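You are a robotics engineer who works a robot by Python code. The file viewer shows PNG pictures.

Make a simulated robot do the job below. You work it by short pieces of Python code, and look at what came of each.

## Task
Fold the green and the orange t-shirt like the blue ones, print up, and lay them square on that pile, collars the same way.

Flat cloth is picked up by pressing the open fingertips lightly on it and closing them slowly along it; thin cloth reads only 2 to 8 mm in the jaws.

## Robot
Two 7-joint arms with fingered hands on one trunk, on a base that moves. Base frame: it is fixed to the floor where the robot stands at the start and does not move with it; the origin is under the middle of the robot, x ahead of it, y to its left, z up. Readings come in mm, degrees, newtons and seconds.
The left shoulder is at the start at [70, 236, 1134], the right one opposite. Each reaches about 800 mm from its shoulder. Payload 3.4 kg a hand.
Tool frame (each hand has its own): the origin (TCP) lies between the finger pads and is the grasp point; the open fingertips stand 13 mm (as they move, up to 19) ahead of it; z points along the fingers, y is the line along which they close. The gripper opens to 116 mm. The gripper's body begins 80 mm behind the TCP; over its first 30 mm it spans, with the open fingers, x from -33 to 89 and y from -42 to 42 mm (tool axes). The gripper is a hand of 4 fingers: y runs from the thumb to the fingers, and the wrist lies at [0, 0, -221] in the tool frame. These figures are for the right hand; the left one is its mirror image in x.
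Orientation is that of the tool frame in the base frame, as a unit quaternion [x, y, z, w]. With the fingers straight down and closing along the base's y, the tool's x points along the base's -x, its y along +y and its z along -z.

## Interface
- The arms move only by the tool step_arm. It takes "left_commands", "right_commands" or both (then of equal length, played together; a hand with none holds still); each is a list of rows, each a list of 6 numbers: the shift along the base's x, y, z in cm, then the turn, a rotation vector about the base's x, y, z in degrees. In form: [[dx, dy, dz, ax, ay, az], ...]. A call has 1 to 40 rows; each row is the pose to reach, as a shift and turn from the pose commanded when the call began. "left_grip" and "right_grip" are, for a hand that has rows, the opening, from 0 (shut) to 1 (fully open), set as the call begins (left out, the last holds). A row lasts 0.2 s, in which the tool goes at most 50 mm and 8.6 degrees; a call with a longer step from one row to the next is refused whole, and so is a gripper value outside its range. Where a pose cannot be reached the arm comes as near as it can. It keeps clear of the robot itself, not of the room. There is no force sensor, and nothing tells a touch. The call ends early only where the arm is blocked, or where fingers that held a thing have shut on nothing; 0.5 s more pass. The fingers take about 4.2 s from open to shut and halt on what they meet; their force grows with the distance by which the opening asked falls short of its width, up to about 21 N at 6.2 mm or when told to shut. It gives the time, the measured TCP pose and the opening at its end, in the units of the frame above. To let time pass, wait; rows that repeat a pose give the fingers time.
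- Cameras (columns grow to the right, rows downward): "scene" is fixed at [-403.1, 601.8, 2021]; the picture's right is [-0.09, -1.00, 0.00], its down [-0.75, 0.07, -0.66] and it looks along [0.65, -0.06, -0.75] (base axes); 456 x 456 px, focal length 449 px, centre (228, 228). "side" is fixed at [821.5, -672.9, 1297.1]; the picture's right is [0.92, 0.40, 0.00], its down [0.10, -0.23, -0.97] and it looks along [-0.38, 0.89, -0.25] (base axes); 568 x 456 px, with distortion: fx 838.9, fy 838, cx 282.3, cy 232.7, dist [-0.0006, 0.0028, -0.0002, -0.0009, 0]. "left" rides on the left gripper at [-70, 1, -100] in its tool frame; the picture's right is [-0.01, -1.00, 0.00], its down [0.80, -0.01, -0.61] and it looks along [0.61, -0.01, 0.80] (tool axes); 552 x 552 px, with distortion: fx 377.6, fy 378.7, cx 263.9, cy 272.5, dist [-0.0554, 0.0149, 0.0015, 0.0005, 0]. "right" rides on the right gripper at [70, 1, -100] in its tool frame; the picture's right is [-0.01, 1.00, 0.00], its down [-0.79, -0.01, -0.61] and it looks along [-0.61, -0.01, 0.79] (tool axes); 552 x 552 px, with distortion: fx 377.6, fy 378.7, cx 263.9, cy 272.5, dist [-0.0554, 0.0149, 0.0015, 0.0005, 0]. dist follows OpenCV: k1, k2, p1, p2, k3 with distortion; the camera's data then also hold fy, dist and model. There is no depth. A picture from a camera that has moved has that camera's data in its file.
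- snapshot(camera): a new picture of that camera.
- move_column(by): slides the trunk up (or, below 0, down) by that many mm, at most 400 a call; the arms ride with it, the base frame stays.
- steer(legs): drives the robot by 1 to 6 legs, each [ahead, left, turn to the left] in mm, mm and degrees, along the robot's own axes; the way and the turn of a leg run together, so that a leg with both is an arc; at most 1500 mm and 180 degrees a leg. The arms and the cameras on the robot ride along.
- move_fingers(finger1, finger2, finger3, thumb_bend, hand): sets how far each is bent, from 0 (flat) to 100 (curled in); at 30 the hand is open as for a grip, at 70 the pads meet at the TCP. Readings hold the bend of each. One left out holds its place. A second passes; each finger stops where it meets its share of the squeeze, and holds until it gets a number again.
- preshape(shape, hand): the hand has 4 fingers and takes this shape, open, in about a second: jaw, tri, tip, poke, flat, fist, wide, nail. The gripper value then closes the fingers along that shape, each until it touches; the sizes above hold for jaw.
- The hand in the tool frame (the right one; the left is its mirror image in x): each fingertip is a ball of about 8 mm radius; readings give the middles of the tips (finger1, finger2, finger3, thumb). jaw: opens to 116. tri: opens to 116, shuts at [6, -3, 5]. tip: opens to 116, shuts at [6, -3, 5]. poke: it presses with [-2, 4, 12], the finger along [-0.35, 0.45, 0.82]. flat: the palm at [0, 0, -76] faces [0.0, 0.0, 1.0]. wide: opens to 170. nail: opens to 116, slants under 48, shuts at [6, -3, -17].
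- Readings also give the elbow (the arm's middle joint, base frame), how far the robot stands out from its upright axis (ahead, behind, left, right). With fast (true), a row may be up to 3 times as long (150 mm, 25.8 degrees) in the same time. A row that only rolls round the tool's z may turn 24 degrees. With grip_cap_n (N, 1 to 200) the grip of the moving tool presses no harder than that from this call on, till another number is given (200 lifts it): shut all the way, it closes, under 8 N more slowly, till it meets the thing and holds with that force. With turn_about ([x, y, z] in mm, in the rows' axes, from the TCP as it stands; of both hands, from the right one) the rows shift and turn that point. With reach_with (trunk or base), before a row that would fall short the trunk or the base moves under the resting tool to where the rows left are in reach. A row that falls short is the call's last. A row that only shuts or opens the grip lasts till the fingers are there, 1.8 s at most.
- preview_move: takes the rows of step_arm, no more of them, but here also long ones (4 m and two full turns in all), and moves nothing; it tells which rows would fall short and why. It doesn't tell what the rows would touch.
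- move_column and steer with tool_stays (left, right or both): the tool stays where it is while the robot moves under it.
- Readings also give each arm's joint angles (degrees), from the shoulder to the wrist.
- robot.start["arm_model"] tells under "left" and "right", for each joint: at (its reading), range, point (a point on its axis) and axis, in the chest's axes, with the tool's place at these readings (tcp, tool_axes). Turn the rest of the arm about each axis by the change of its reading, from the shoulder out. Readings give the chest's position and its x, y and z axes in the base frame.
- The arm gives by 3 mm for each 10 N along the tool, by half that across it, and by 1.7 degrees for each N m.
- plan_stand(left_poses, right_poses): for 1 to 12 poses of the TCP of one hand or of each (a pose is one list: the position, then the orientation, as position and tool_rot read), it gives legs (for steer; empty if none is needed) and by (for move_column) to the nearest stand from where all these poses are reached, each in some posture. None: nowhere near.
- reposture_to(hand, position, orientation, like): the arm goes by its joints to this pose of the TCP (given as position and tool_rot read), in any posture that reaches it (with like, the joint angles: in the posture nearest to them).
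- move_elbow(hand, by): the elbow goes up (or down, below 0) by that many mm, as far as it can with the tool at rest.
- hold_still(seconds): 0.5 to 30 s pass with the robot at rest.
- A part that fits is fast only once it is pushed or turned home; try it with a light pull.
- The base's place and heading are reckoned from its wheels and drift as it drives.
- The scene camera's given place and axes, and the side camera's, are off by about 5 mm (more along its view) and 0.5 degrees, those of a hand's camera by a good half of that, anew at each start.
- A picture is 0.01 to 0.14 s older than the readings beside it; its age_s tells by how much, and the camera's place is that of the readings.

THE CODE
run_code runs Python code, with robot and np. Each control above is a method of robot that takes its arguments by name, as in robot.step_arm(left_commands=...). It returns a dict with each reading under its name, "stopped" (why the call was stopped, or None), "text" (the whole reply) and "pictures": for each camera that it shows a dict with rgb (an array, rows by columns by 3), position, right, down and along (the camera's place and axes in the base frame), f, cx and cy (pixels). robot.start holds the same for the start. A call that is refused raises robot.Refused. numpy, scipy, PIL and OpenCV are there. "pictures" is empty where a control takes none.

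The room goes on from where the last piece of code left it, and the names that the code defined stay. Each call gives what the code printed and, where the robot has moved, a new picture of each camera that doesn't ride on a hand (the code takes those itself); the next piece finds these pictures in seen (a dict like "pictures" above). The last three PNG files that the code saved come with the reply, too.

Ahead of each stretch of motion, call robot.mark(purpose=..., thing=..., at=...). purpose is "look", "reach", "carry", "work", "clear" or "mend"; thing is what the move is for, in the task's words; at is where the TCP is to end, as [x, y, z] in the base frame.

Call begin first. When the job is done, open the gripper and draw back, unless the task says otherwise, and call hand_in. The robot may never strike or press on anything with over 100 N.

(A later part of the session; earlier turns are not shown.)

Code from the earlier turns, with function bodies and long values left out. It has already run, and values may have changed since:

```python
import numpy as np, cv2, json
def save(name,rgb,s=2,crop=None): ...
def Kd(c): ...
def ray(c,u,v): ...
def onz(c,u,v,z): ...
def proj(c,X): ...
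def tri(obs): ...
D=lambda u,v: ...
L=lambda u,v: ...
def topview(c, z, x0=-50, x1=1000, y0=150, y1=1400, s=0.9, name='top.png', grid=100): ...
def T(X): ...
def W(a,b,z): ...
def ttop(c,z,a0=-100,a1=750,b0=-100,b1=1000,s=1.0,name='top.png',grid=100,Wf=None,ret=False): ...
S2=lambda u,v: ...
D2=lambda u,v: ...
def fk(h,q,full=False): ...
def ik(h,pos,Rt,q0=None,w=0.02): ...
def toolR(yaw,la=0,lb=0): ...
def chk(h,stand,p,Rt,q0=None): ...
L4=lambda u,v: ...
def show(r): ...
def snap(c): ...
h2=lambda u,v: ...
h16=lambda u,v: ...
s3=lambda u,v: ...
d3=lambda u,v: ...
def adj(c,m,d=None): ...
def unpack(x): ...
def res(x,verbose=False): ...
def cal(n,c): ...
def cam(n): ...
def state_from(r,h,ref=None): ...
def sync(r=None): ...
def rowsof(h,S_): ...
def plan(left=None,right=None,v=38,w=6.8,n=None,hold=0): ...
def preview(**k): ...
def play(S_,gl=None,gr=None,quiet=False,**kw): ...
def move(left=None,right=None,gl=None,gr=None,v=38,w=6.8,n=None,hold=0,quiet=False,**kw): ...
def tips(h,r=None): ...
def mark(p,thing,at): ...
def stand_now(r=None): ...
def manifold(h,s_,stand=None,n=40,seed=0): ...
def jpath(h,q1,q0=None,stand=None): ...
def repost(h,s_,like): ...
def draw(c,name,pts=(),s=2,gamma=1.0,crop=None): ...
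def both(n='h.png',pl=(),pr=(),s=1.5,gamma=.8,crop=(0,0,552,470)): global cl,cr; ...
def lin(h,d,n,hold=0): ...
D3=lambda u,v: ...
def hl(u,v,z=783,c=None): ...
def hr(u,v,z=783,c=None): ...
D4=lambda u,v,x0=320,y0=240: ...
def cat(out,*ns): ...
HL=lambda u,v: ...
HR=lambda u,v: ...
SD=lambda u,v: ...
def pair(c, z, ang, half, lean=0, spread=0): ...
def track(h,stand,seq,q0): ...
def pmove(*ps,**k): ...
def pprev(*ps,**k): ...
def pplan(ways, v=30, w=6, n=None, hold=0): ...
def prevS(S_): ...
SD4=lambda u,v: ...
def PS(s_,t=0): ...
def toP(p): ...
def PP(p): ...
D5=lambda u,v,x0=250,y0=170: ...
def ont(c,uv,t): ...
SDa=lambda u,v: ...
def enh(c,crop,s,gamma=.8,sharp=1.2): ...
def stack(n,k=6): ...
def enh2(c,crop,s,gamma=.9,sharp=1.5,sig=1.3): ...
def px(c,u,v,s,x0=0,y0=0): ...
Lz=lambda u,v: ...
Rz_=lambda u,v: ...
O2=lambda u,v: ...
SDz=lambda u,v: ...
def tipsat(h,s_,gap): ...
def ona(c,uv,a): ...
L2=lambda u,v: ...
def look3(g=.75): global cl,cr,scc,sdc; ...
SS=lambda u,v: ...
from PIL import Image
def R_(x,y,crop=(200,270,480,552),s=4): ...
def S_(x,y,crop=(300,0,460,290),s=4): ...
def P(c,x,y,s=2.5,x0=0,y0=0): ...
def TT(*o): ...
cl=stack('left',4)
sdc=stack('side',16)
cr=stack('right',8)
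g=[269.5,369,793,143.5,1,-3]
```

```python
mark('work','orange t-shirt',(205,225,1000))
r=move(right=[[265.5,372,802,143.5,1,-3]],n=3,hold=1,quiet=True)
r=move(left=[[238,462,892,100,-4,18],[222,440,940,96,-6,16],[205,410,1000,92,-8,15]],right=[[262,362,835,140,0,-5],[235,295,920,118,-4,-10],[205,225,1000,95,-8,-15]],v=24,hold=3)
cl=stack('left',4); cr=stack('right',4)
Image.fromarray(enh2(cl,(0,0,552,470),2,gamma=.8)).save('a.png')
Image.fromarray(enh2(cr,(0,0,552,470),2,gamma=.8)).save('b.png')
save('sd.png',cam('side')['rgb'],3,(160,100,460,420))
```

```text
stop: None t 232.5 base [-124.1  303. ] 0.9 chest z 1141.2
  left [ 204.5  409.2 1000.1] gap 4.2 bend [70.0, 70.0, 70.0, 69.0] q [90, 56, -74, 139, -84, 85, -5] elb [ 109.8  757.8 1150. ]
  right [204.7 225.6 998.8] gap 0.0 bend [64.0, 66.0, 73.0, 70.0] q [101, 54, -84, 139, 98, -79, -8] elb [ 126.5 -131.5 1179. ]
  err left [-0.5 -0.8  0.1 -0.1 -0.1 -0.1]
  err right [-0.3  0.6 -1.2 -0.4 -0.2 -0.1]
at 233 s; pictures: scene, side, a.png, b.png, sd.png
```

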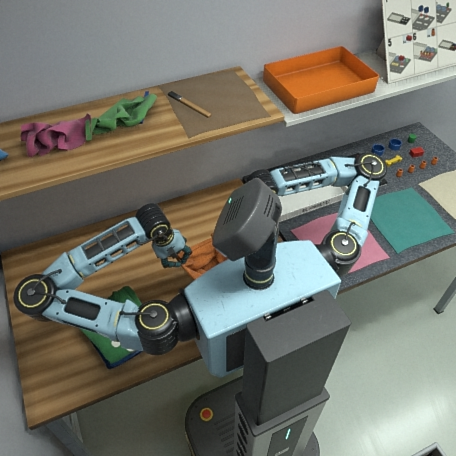

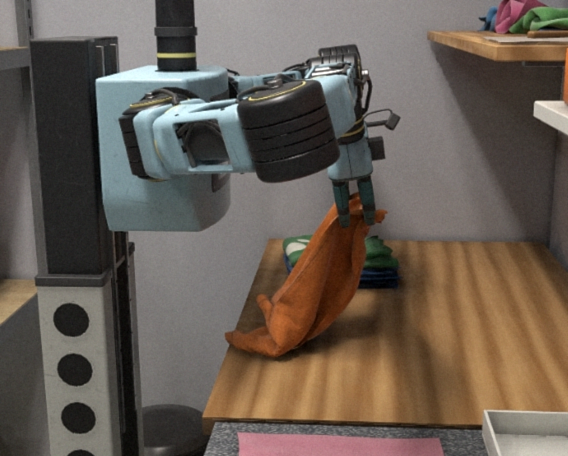

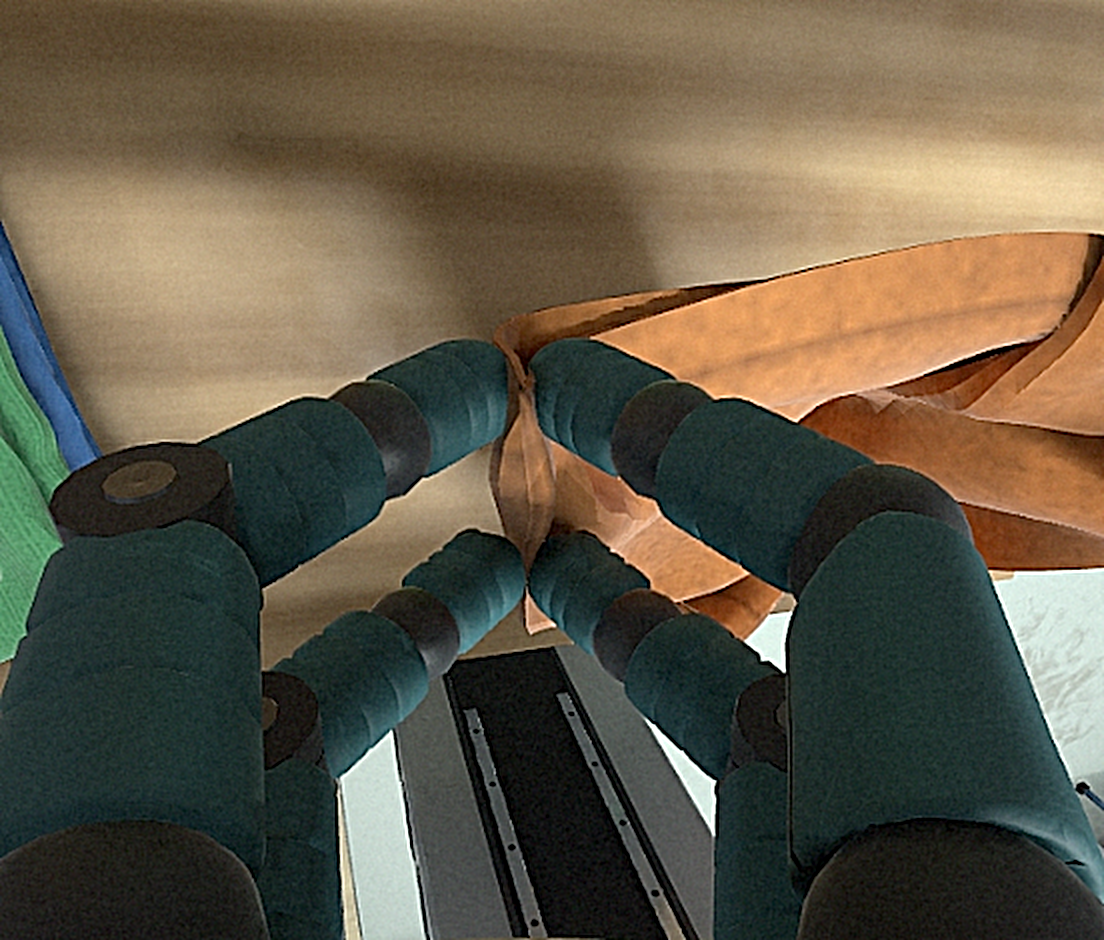

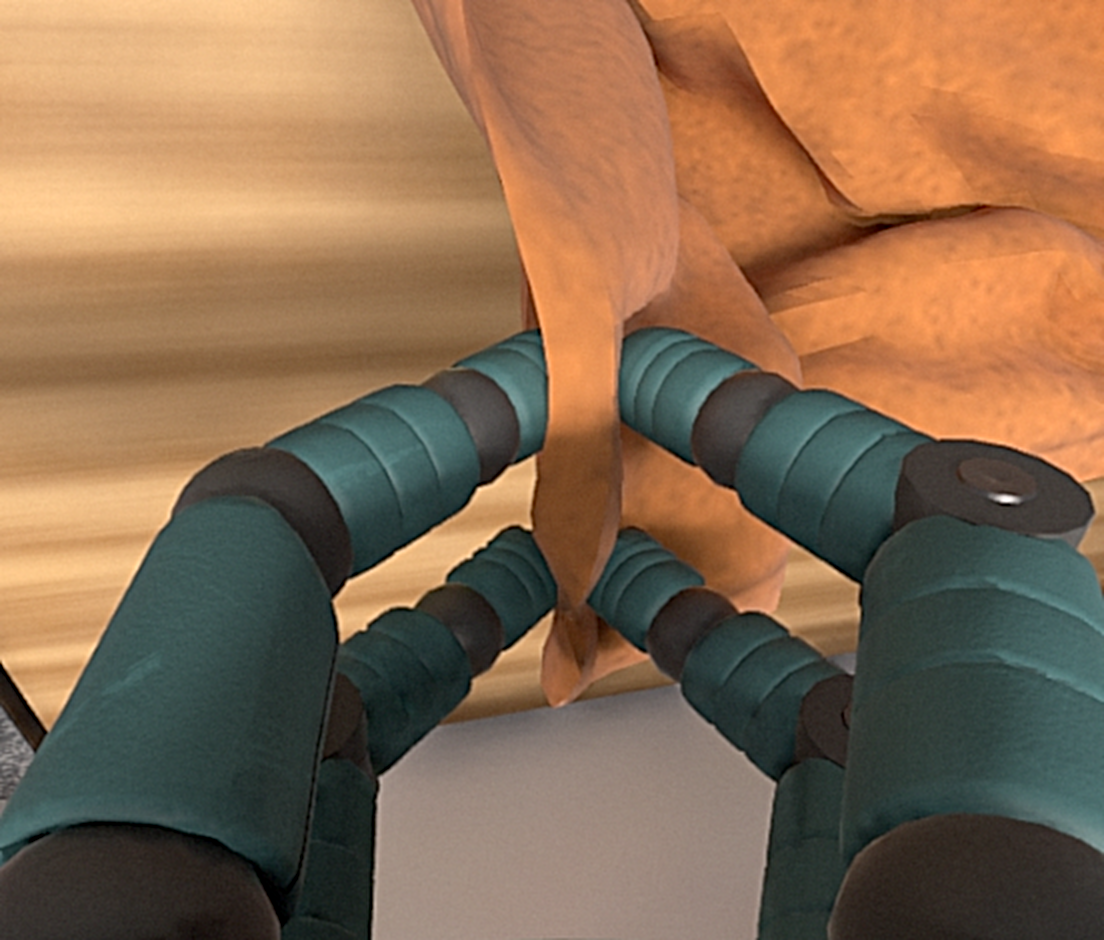

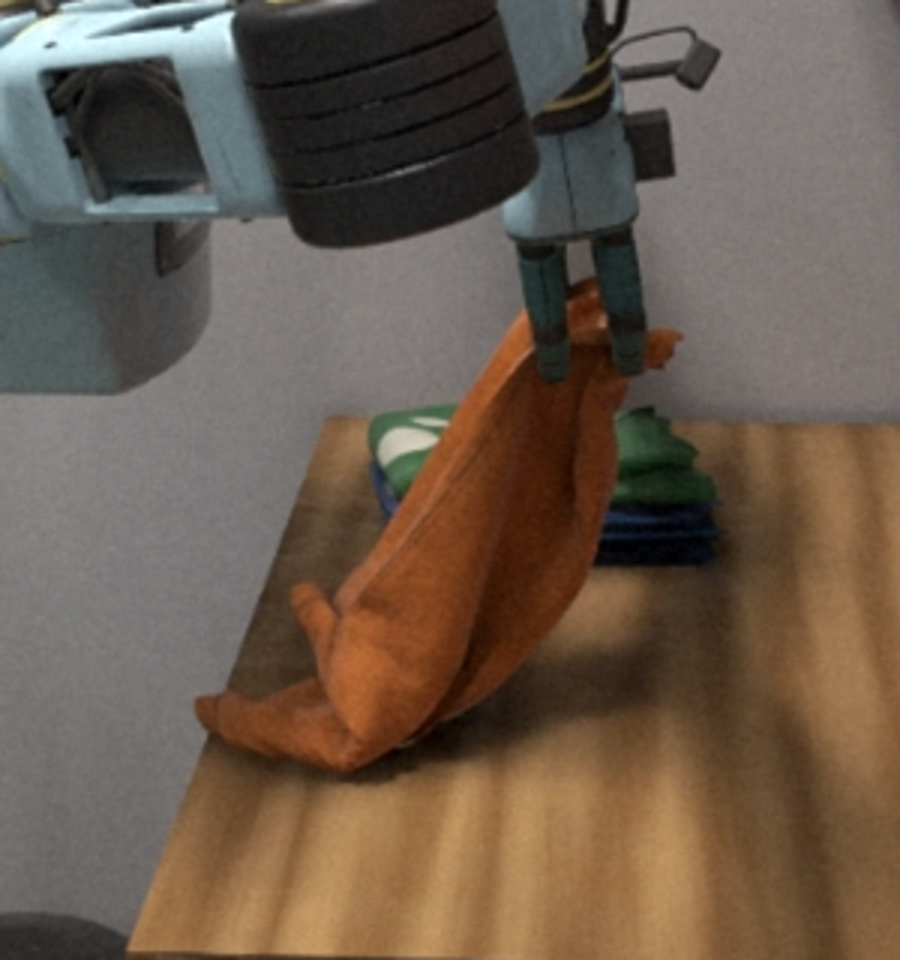

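```python
mark('work','orange t-shirt',(165,170,1215))
S=plan(left=[[180,410,1110,91,-8,18],[165,408,1215,90,-8,22]],right=[[180,195,1110,92,-8,-18],[165,172,1215,90,-8,-22]],v=28,hold=4)
prevS(S)
r=play(S)
cl=stack('left',4); cr=stack('right',4)
Image.fromarray(enh2(cl,(0,0,552,470),2,gamma=.8)).save('a.png')
Image.fromarray(enh2(cr,(0,0,552,470),2,gamma=.8)).save('b.png')
save('sd.png',cam('side')['rgb'],3,(160,0,460,400))
```

```text
14 rows: ['every row is in reach']
stop: None t 235.4 base [-124.2  303. ] 0.9 chest z 1140.1
  left [ 164.6  406.4 1214.9] gap 1.9 bend [69.0, 70.0, 70.0, 73.0] q [113, 47, -54, 119, -52, 101, -2] elb [ 114.7  731.9 1235. ]
  right [ 165.1  172.9 1214.2] gap 0.0 bend [64.0, 66.0, 73.0, 70.0] q [122, 59, -64, 121, 134, -100, -10] elb [  78.7 -148.  1237. ]
  err left [-0.4 -1.6 -0.1  0.1 -0.1 -0.1]
  err right [ 0.1  0.9 -0.8 -0.  -0.   0.2]
at 237 s; pictures: scene, side, a.png, b.png, sd.png
```

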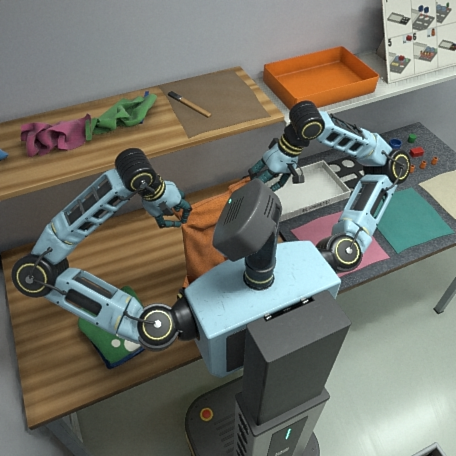

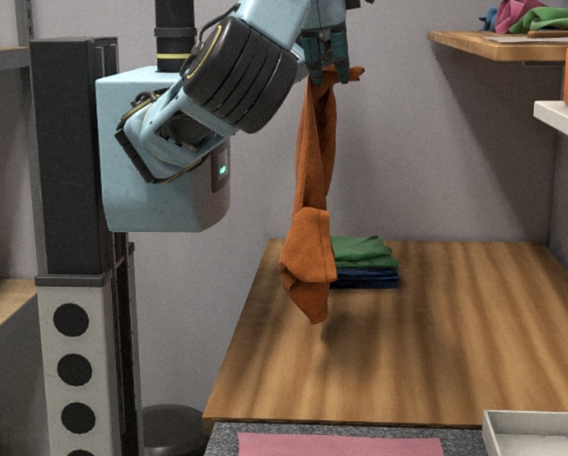

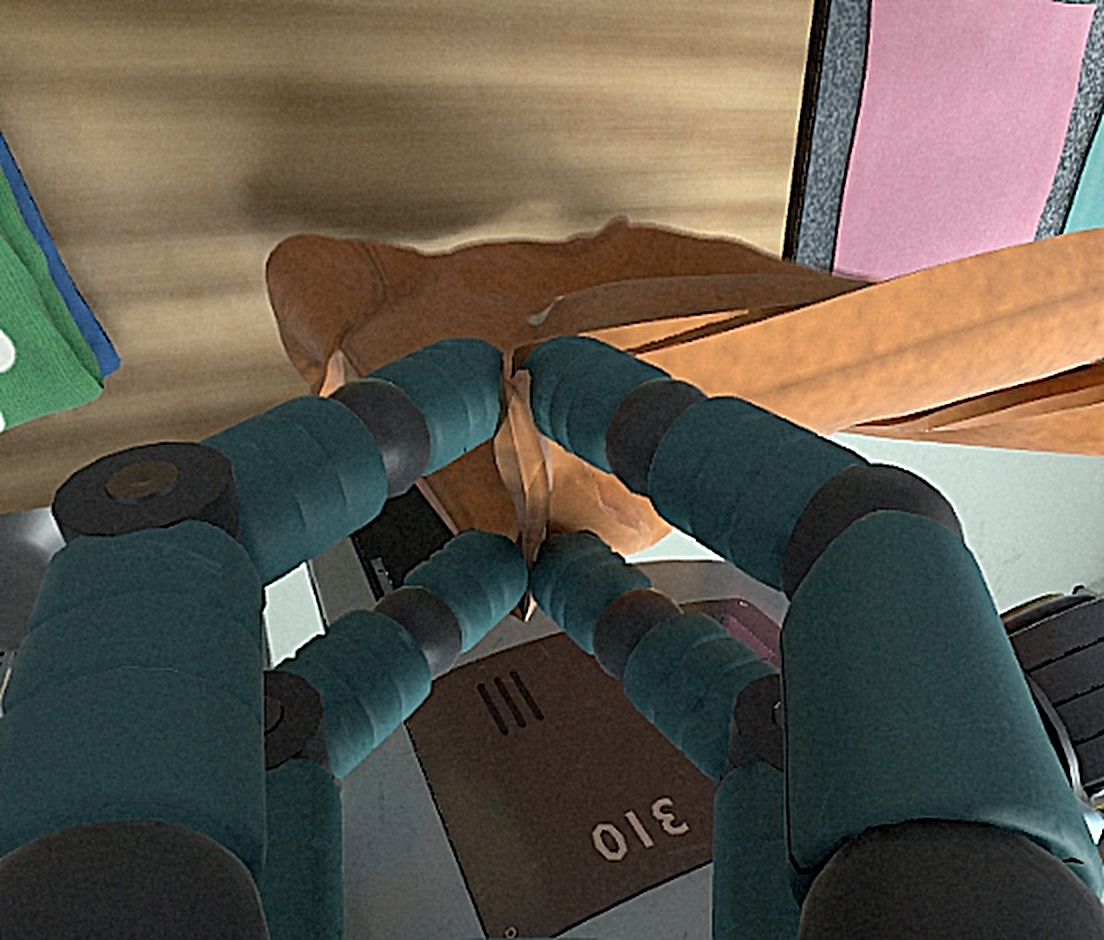

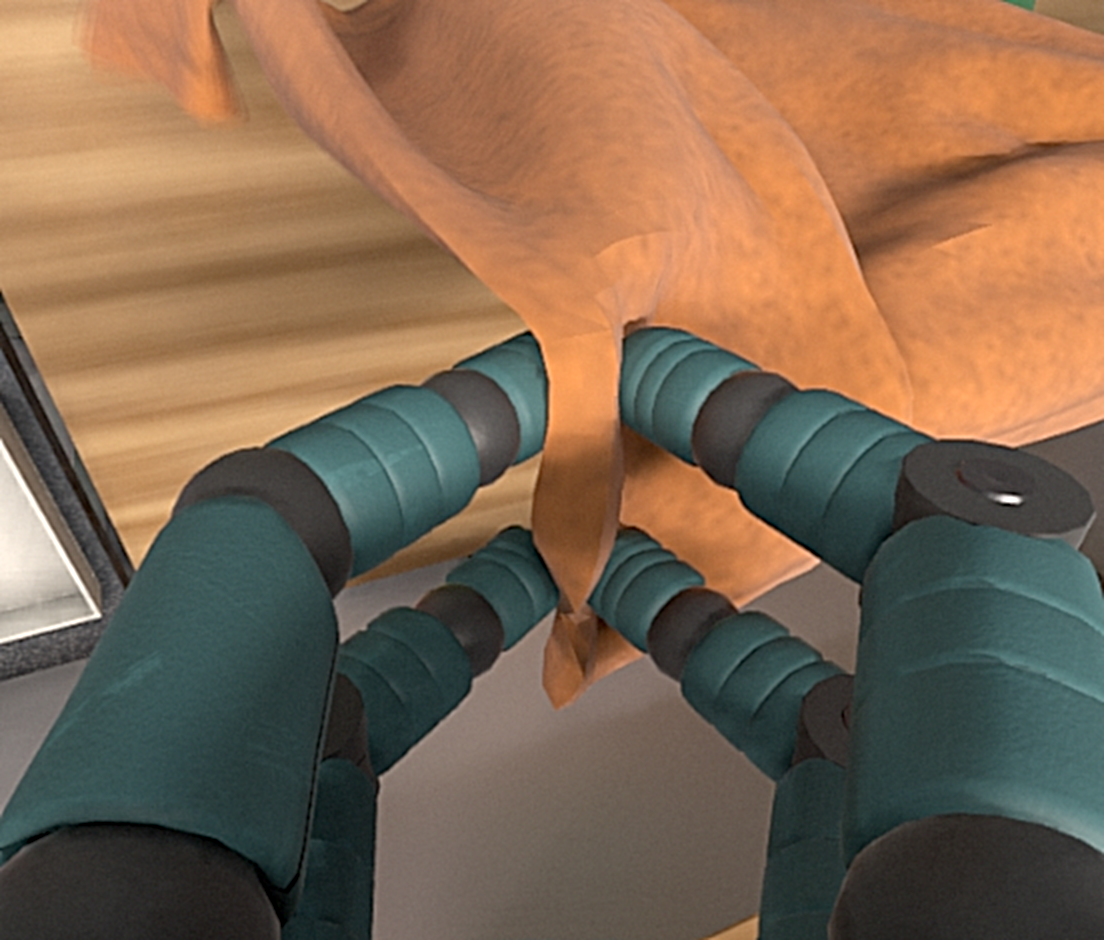

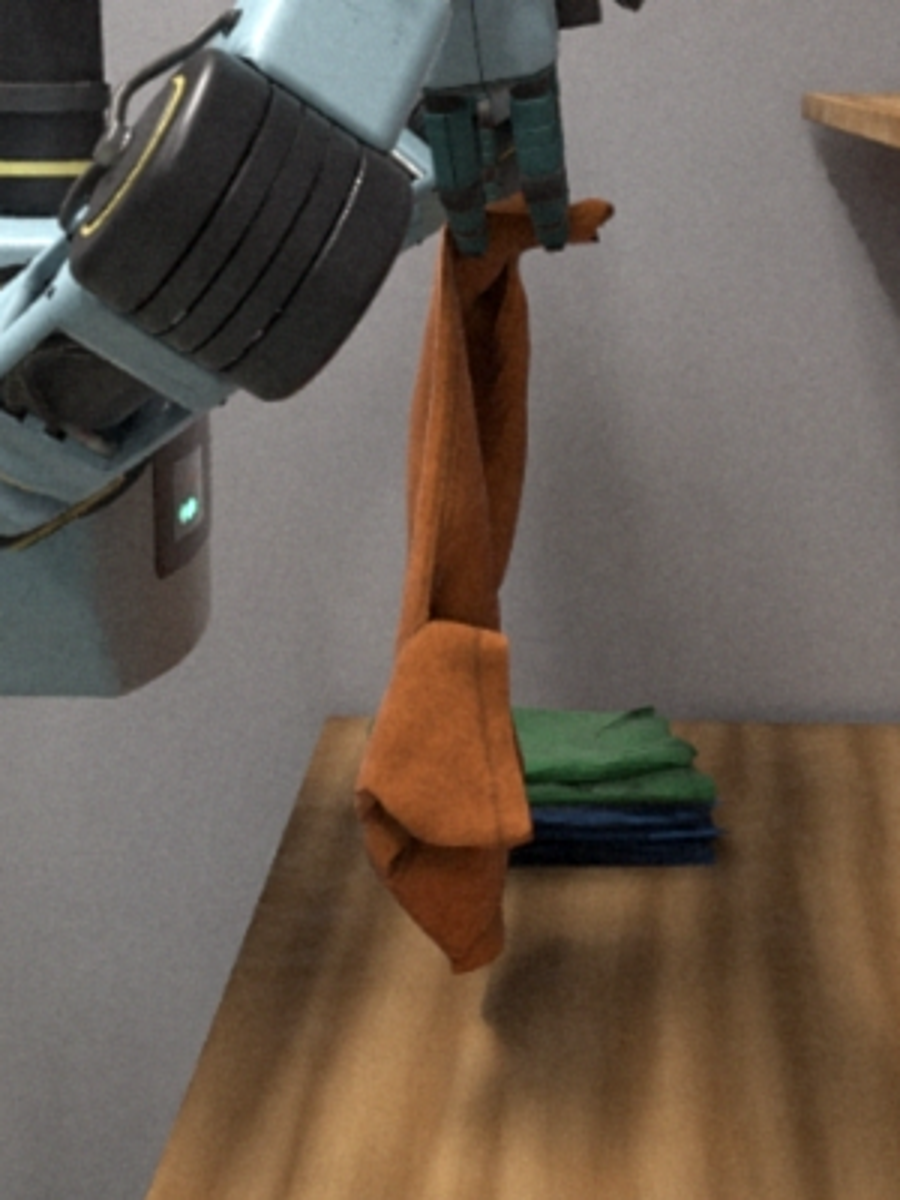

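```python
import time; time.sleep(1.5)
cl=stack('left',6); cr=stack('right',6); sdc=stack('side',6); scc=stack('scene',6)
Image.fromarray(enh2(cl,(100,60,552,340),3,gamma=.6)).save('a.png')
Image.fromarray(enh2(cr,(0,0,552,340),2,gamma=.8)).save('b.png')
Image.fromarray(enh2(scc,(150,140,300,320),6,gamma=.8)).save('c.png')
for n,(x,y) in dict(bottom=(465,972),cuff1=(505,635),cuff2=(530,840),armpit=(432,620)).items():
    o=P(sdc,x,y,3,160,0); d=ray(*o) if False else None
    print(n,[T(onz(*o,z)).round().tolist() for z in (820,850,900,950,1000)])
```

```text
bottom [[140.0, 245.0, 820.0], [143.0, 166.0, 850.0], [148.0, 34.0, 900.0], [153.0, -97.0, 950.0], [158.0, -228.0, 1000.0]]
cuff1 [[142.0, 1030.0, 820.0], [145.0, 902.0, 850.0], [150.0, 688.0, 900.0], [155.0, 474.0, 950.0], [160.0, 261.0, 1000.0]]
cuff2 [[171.0, 475.0, 820.0], [172.0, 381.0, 850.0], [174.0, 226.0, 900.0], [176.0, 70.0, 950.0], [177.0, -85.0, 1000.0]]
armpit [[79.0, 1084.0, 820.0], [86.0, 952.0, 850.0], [97.0, 733.0, 900.0], [108.0, 514.0, 950.0], [120.0, 294.0, 1000.0]]
at 240 s; pictures: a.png, b.png, c.png
```

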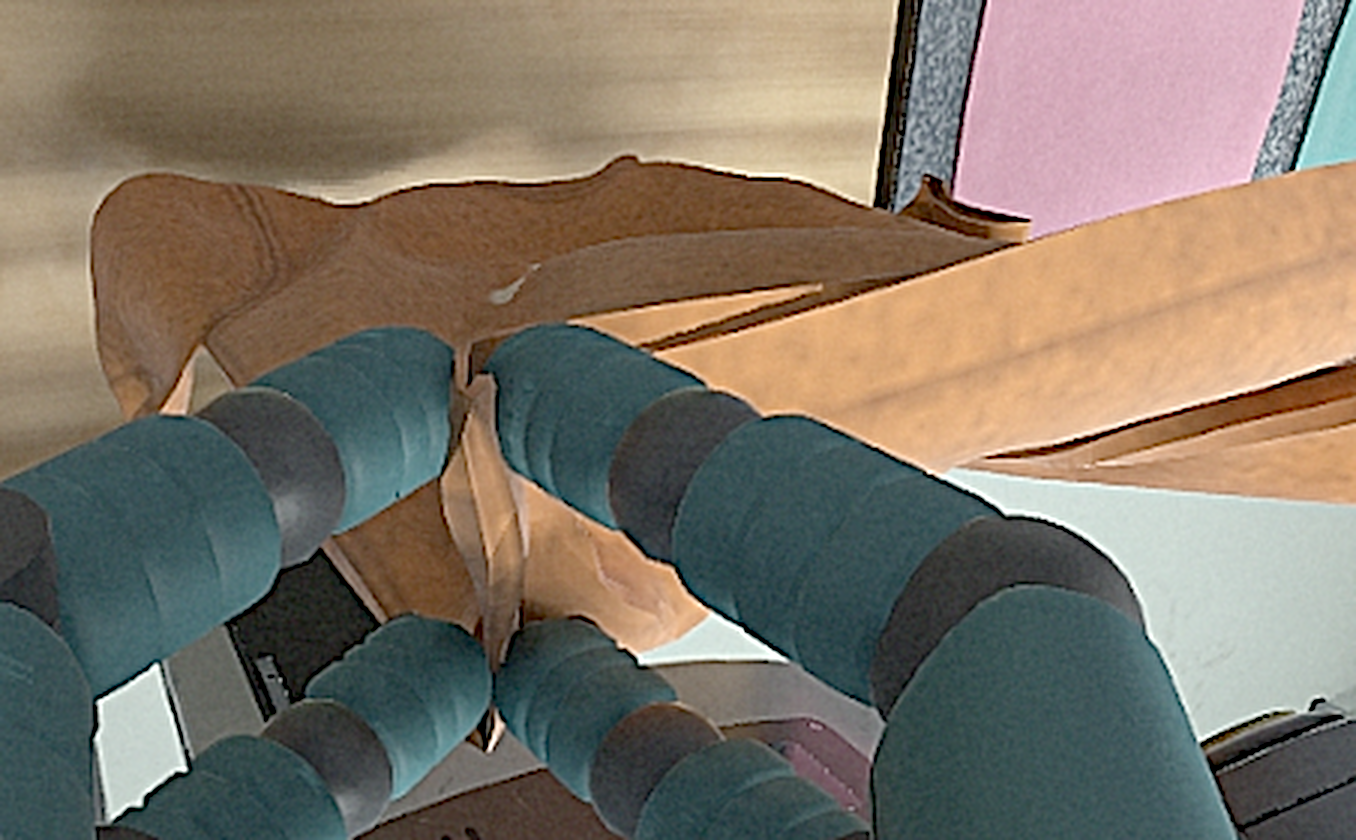

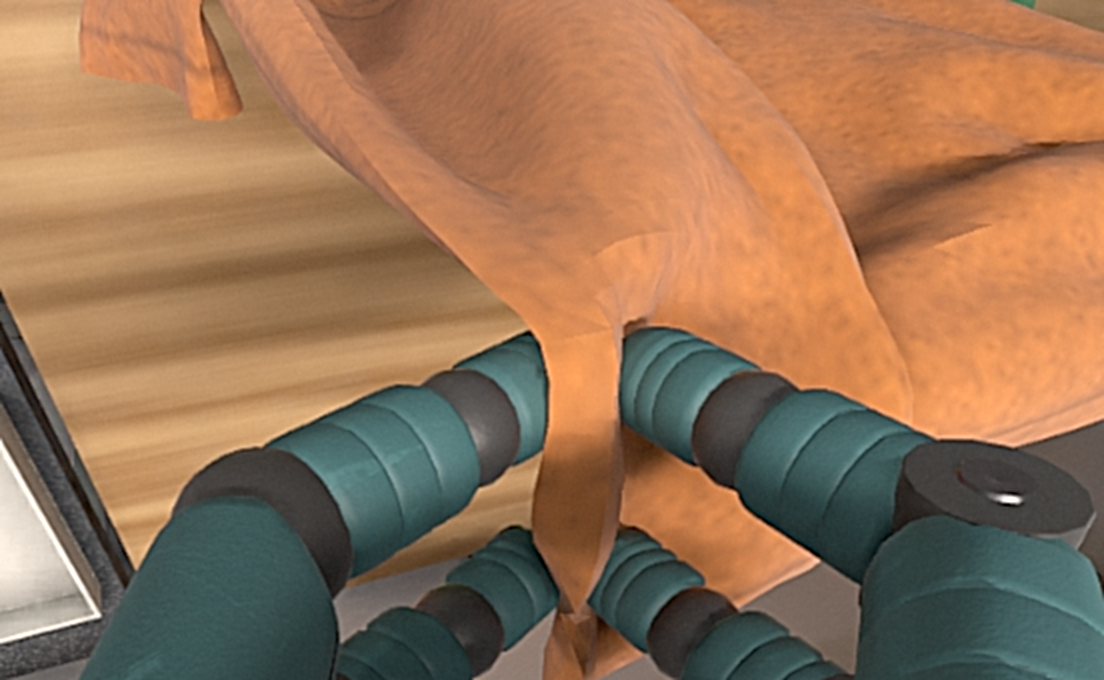

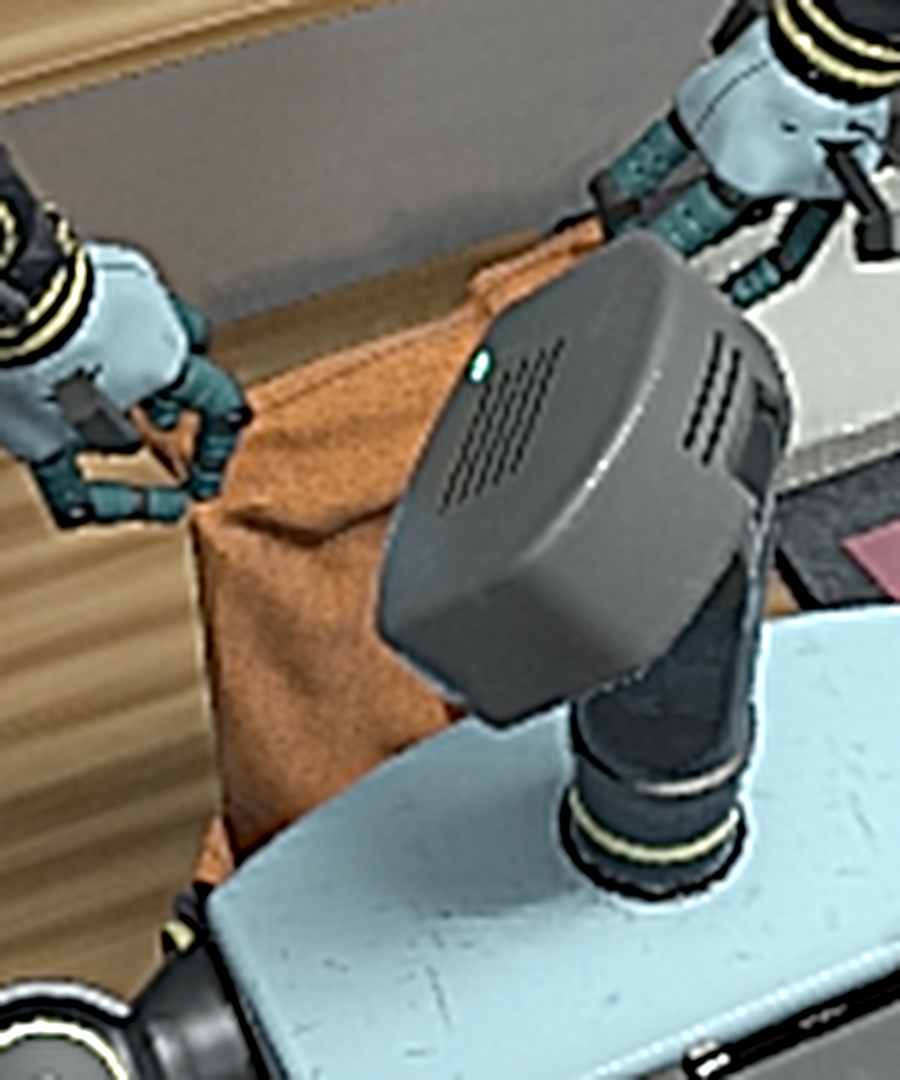

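```python
def ona(o,a):
    p0=T(onz(*o,800)); p1=T(onz(*o,1100)); f=(a-p0[0])/(p1[0]-p0[0]); return (p0+f*(p1-p0)).round()
for n,(x,y) in dict(Lsl=(92,230),Lsl2=(150,175),Larmpit=(205,345),Lshoulder=(240,185),neck=(628,157),Rcuff1=(928,178),Rcuff2=(1030,220),paw=(515,285)).items():
    o=P(cl,x,y,3,100,60); print(n,[T(onz(*o,z)).round().tolist() for z in (820,880,930,990)])
for n,(x,y) in dict(cuffA=(85,65),cuffB=(240,110),armpit=(225,10)).items():
    o=P(cr,x,y,2); print(n,[T(onz(*o,z)).round().tolist() for z in (880,930,990)])
print(TT(P(cr,240,110,2),P(sdc,505,635,3,160,0)),TT(P(cr,85,65,2),P(sdc,530,840,3,160,0)))
```

```text
Lsl [[144.0, 420.0, 820.0], [153.0, 423.0, 880.0], [161.0, 426.0, 930.0], [170.0, 429.0, 990.0]]
Lsl2 [[163.0, 394.0, 820.0], [170.0, 400.0, 880.0], [175.0, 406.0, 930.0], [182.0, 412.0, 990.0]]
Larmpit [[93.0, 382.0, 820.0], [108.0, 389.0, 880.0], [121.0, 396.0, 930.0], [136.0, 403.0, 990.0]]
Lshoulder [[156.0, 359.0, 820.0], [164.0, 369.0, 880.0], [170.0, 378.0, 930.0], [178.0, 388.0, 990.0]]
neck [[157.0, 180.0, 820.0], [164.0, 212.0, 880.0], [170.0, 239.0, 930.0], [178.0, 271.0, 990.0]]
Rcuff1 [[138.0, 2.0, 820.0], [148.0, 56.0, 880.0], [156.0, 100.0, 930.0], [166.0, 154.0, 990.0]]
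Rcuff2 [[112.0, -75.0, 820.0], [125.0, -12.0, 880.0], [136.0, 40.0, 930.0], [149.0, 104.0, 990.0]]
paw [[104.0, 237.0, 820.0], [118.0, 262.0, 880.0], [129.0, 283.0, 930.0], [143.0, 308.0, 990.0]]
cuffA [[165.0, 99.0, 880.0], [155.0, 104.0, 930.0], [144.0, 110.0, 990.0]]
cuffB [[189.0, 160.0, 880.0], [176.0, 157.0, 930.0], [161.0, 154.0, 990.0]]
armpit [[149.0, 162.0, 880.0], [141.0, 160.0, 930.0], [132.0, 156.0, 990.0]]
(array([ 157.6,  152.7, 1024. ]), array([8.4, 3.3])) (array([164.7, 105.1, 936.6]), array([16.7,  7.6]))
at 240 s; pictures: none, as the robot has not moved
```

```python
def two(c,z,ang,half,la,lo,dz=0):
    e=np.array([np.cos(np.radians(ang)),np.sin(np.radians(ang))]); f=np.array([-e[1],e[0]]); c=np.array(c,float)
    l=la*e+lo*f; r_=la*e-lo*f
    return [*(c+half*f),z,90+ang,*l],[*(c-half*f),z+dz,90+ang,*r_]
e8=np.array([np.cos(np.radians(8)),np.sin(np.radians(8))]); C0=np.array([88,246.])
W1=[two(C0+26*e8,1212,8,115,-8,22)]
S1=plan(left=[w[0] for w in W1],right=[w[1] for w in W1],v=12,hold=3)
prevS(S1)
mark('carry','orange t-shirt',(520,192,803))
r=play(S1,quiet=True)
W2=[two(C0+s*e8,z,8,115,la,lo) for s,z,la,lo in [(40,1180,-8,22),(100,1112,-8,21),(250,962,-10,17),(385,828,-11,13),(420,803,-11,11)]]
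S2=plan(left=[w[0] for w in W2],right=[w[1] for w in W2],v=26,hold=2)
prevS(S2)
r=play(S2)
look3(); save('sd.png',sdc['rgb'],3,(160,200,568,440))
```

```text
11 rows: ['every row is in reach']
27 rows: ['every row is in reach']
stop: None t 248.6 base [-124.2  303. ] 0.9 chest z 1140.4
  left [487.  418.7 802.4] gap 3.0 bend [70.0, 70.0, 70.0, 75.0] q [77, 23, -92, 64, -99, 63, -41] elb [ 192.3  627.5 1080. ]
  right [520.1 192.1 801.6] gap 0.0 bend [64.0, 66.0, 73.0, 70.0] q [77, 17, -90, 46, 91, -64, -70] elb [ 207.9   21.5 1080. ]
  err left [-0.9  0.3 -0.6  0.  -0.1  0.1]
  err right [ 0.2  1.5 -1.4 -0.2 -0.1 -0.3]
at 249 s; pictures: scene, side, h.png, sd.png
```

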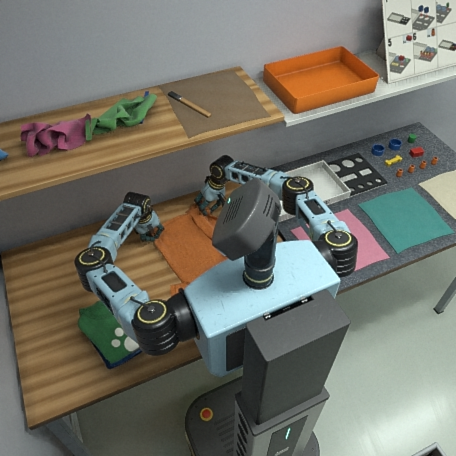

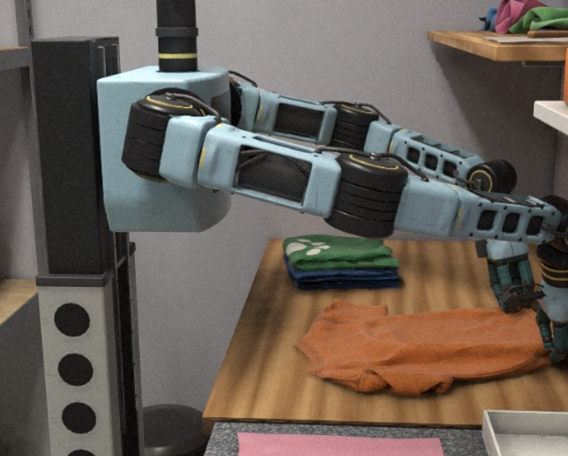

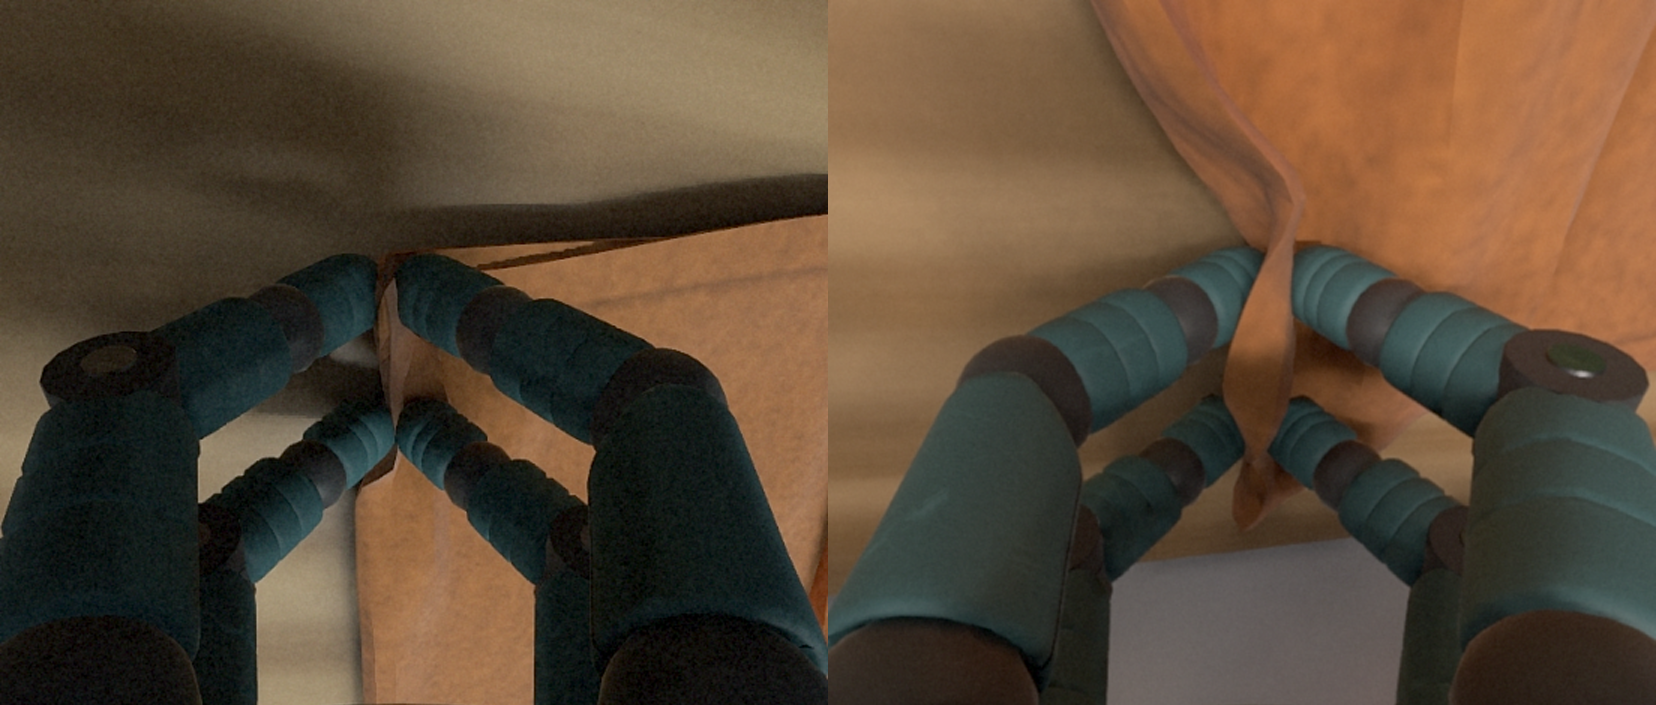

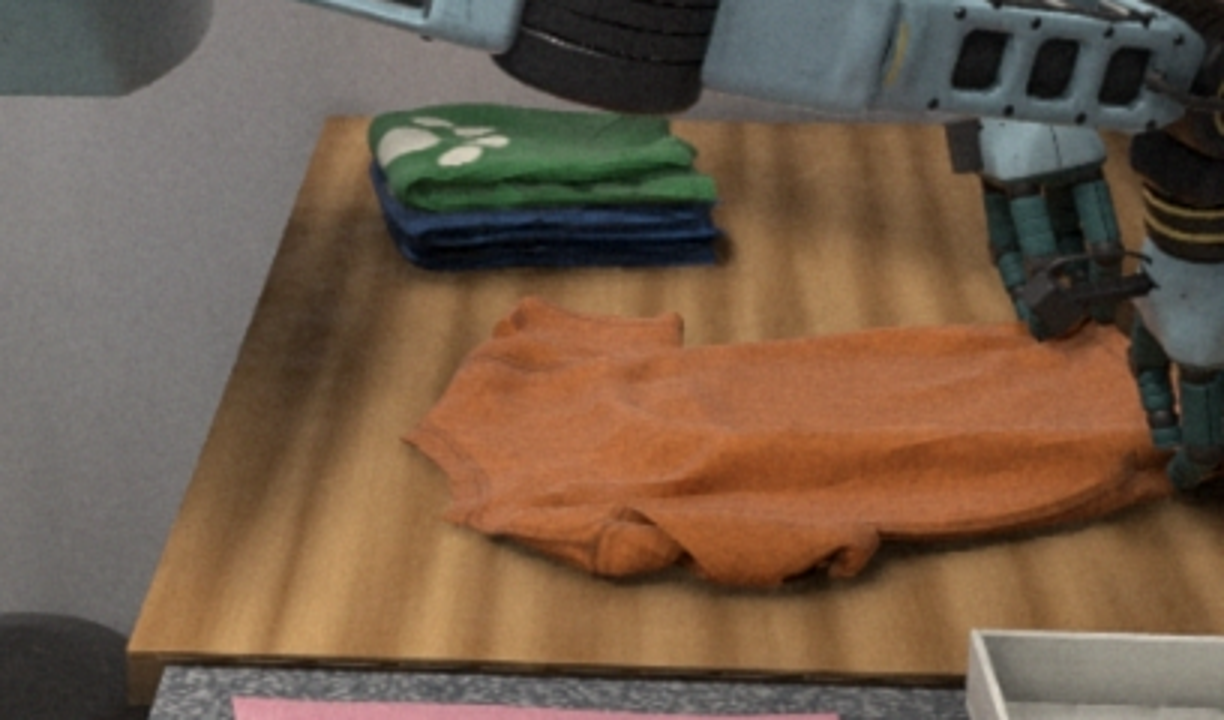

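```python
sdc=stack('side',12); scc=stack('scene',12)
ttop(sdc,787,0,620,0,560,2,'a.png',50)
ttop(scc,787,0,620,0,560,2,'b.png',50)
Image.fromarray(enh2(sdc,(280,290,568,410),5,gamma=.9)).save('c.png')
```

```text
at 249 s; pictures: a.png, b.png, c.png
```

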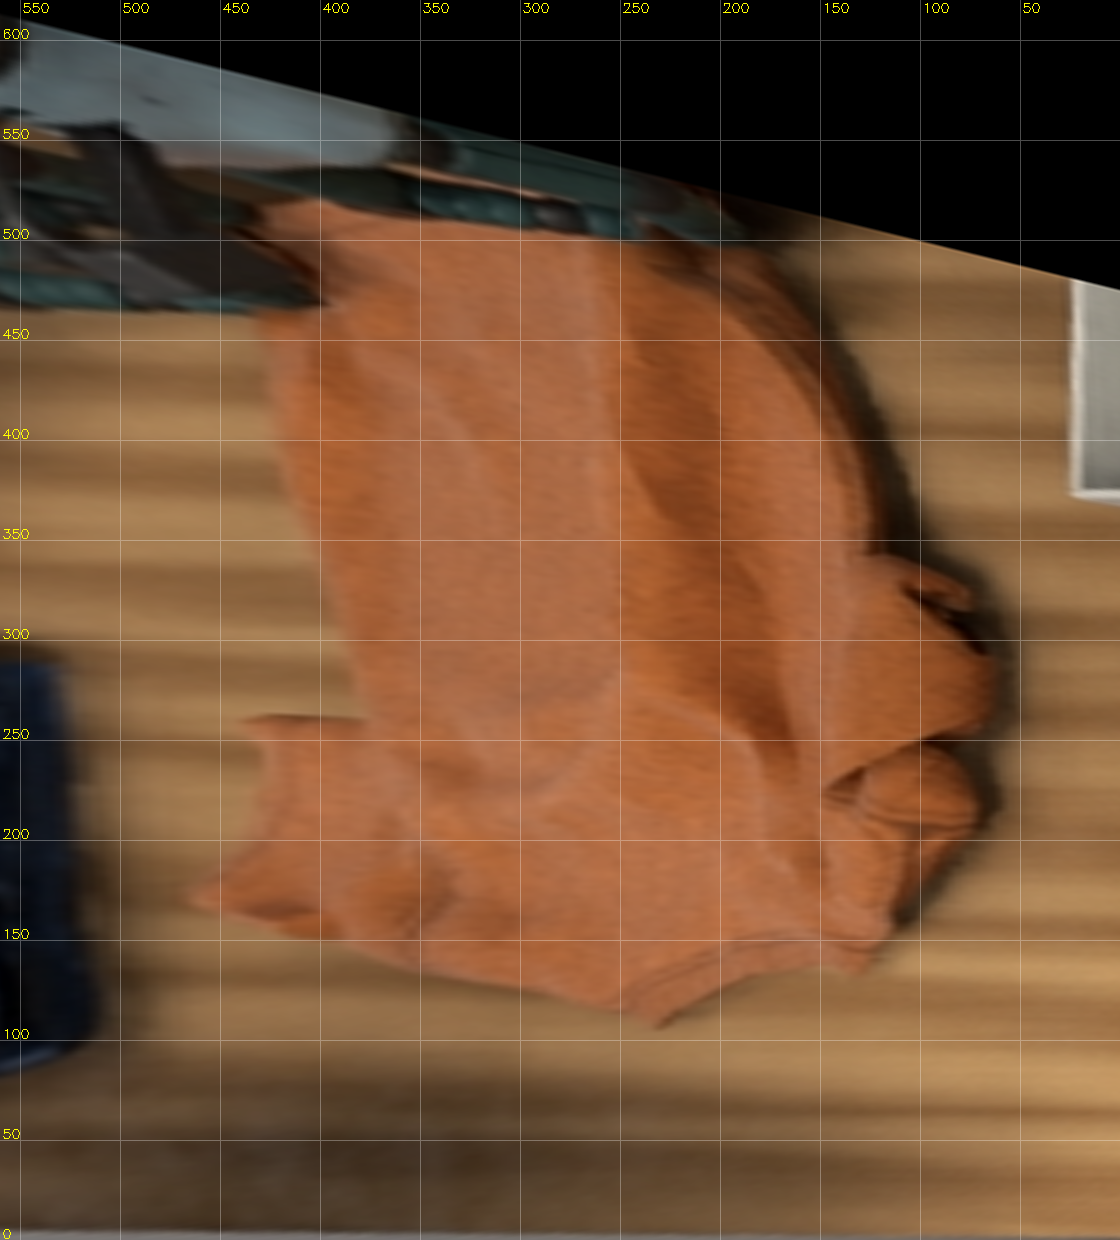

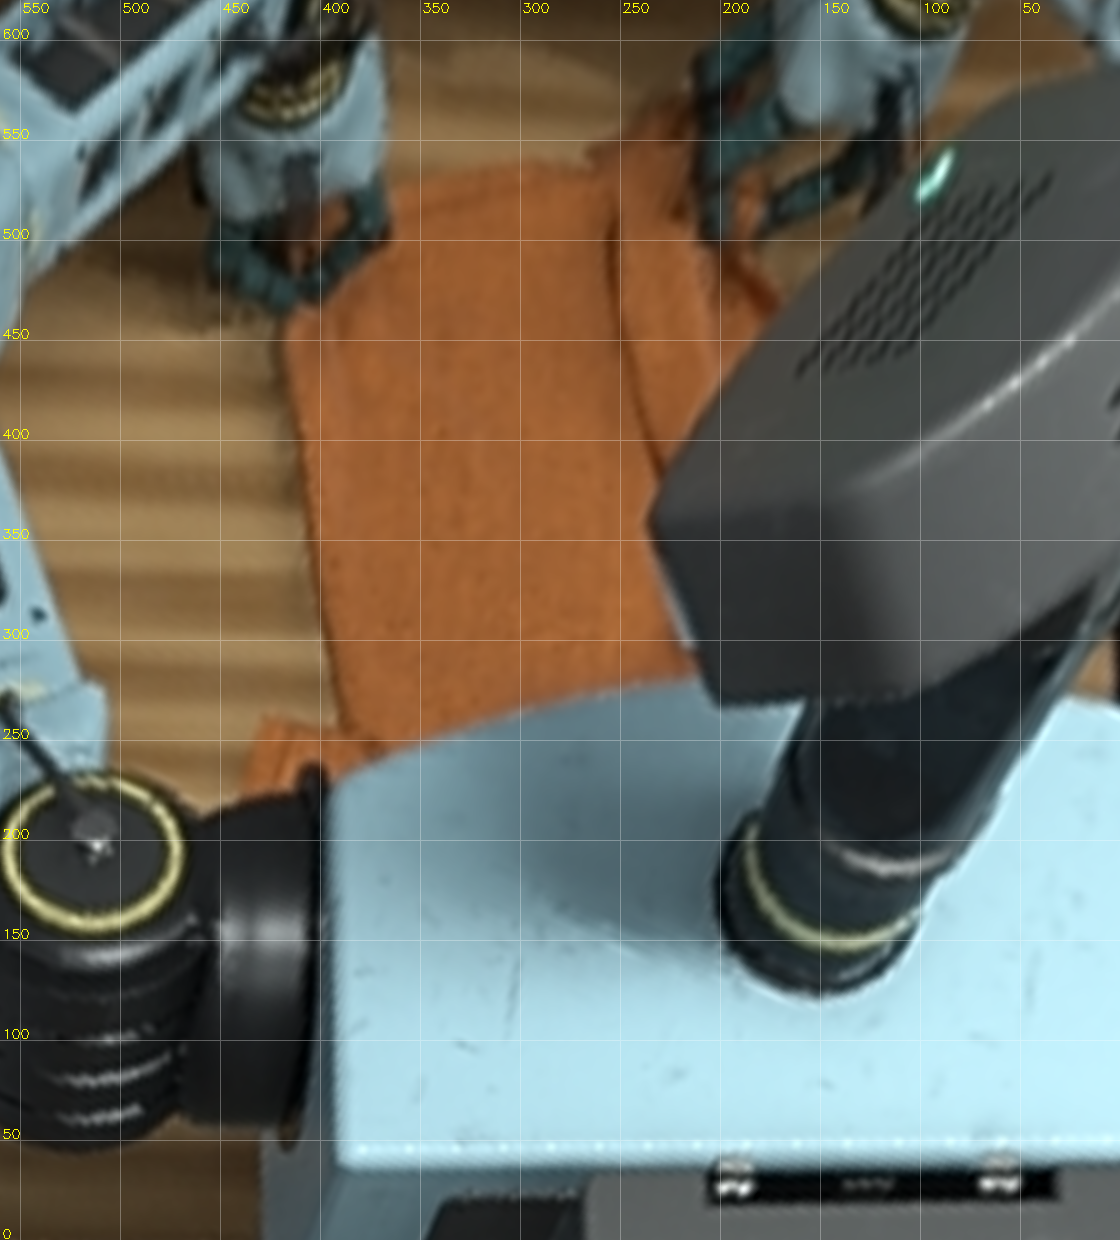

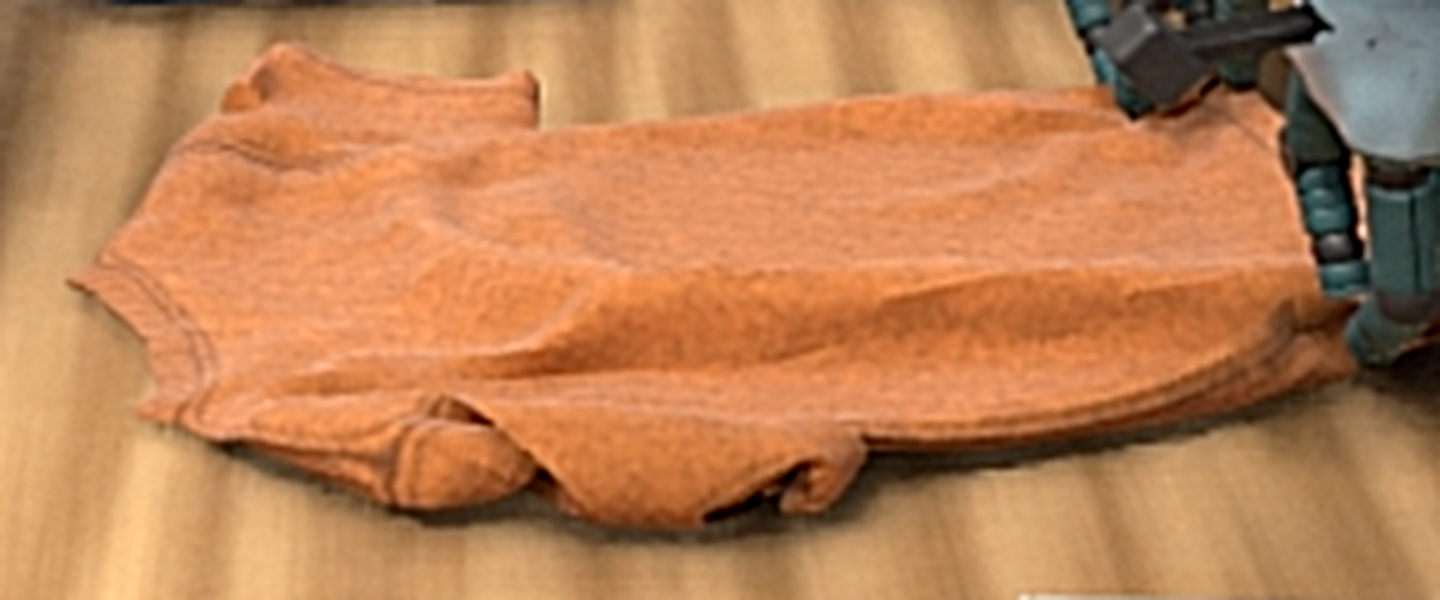

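```python
mark('mend','pleat in the orange t-shirt',(522,170,862))
r=play({'right':lin('right',(2,-13,2),4,1)},gr=32,quiet=True)
r=move(right=[[524,172,862,98,-10,-10]],v=22,hold=1)
cr=stack('right',6); scc=stack('scene',6)
Image.fromarray(enh2(cr,(0,0,552,470),2,gamma=.8)).save('a.png')
ttop(scc,787,380,620,80,480,3,'b.png',50)
ttop(cr,790,420,620,80,320,4,'c.png',20)
```

```text
stop: None t 251.9 base [-124.1  303. ] 0.9 chest z 1140.1
  left [487.7 419.1 802.5] gap 3.0 bend [69.0, 70.0, 70.0, 75.0] q [77, 23, -92, 64, -99, 63, -41] elb [ 192.3  627.5 1080. ]
  right [523.9 172.5 861. ] gap 33.0 bend [59.0, 59.0, 59.0, 58.0] q [84, 22, -92, 52, 92, -70, -67] elb [ 209.7    1.9 1113. ]
  err right [-0.1  0.5 -1.  -0.   0.1 -0. ]
at 252 s; pictures: scene, side, a.png, b.png, c.png
```

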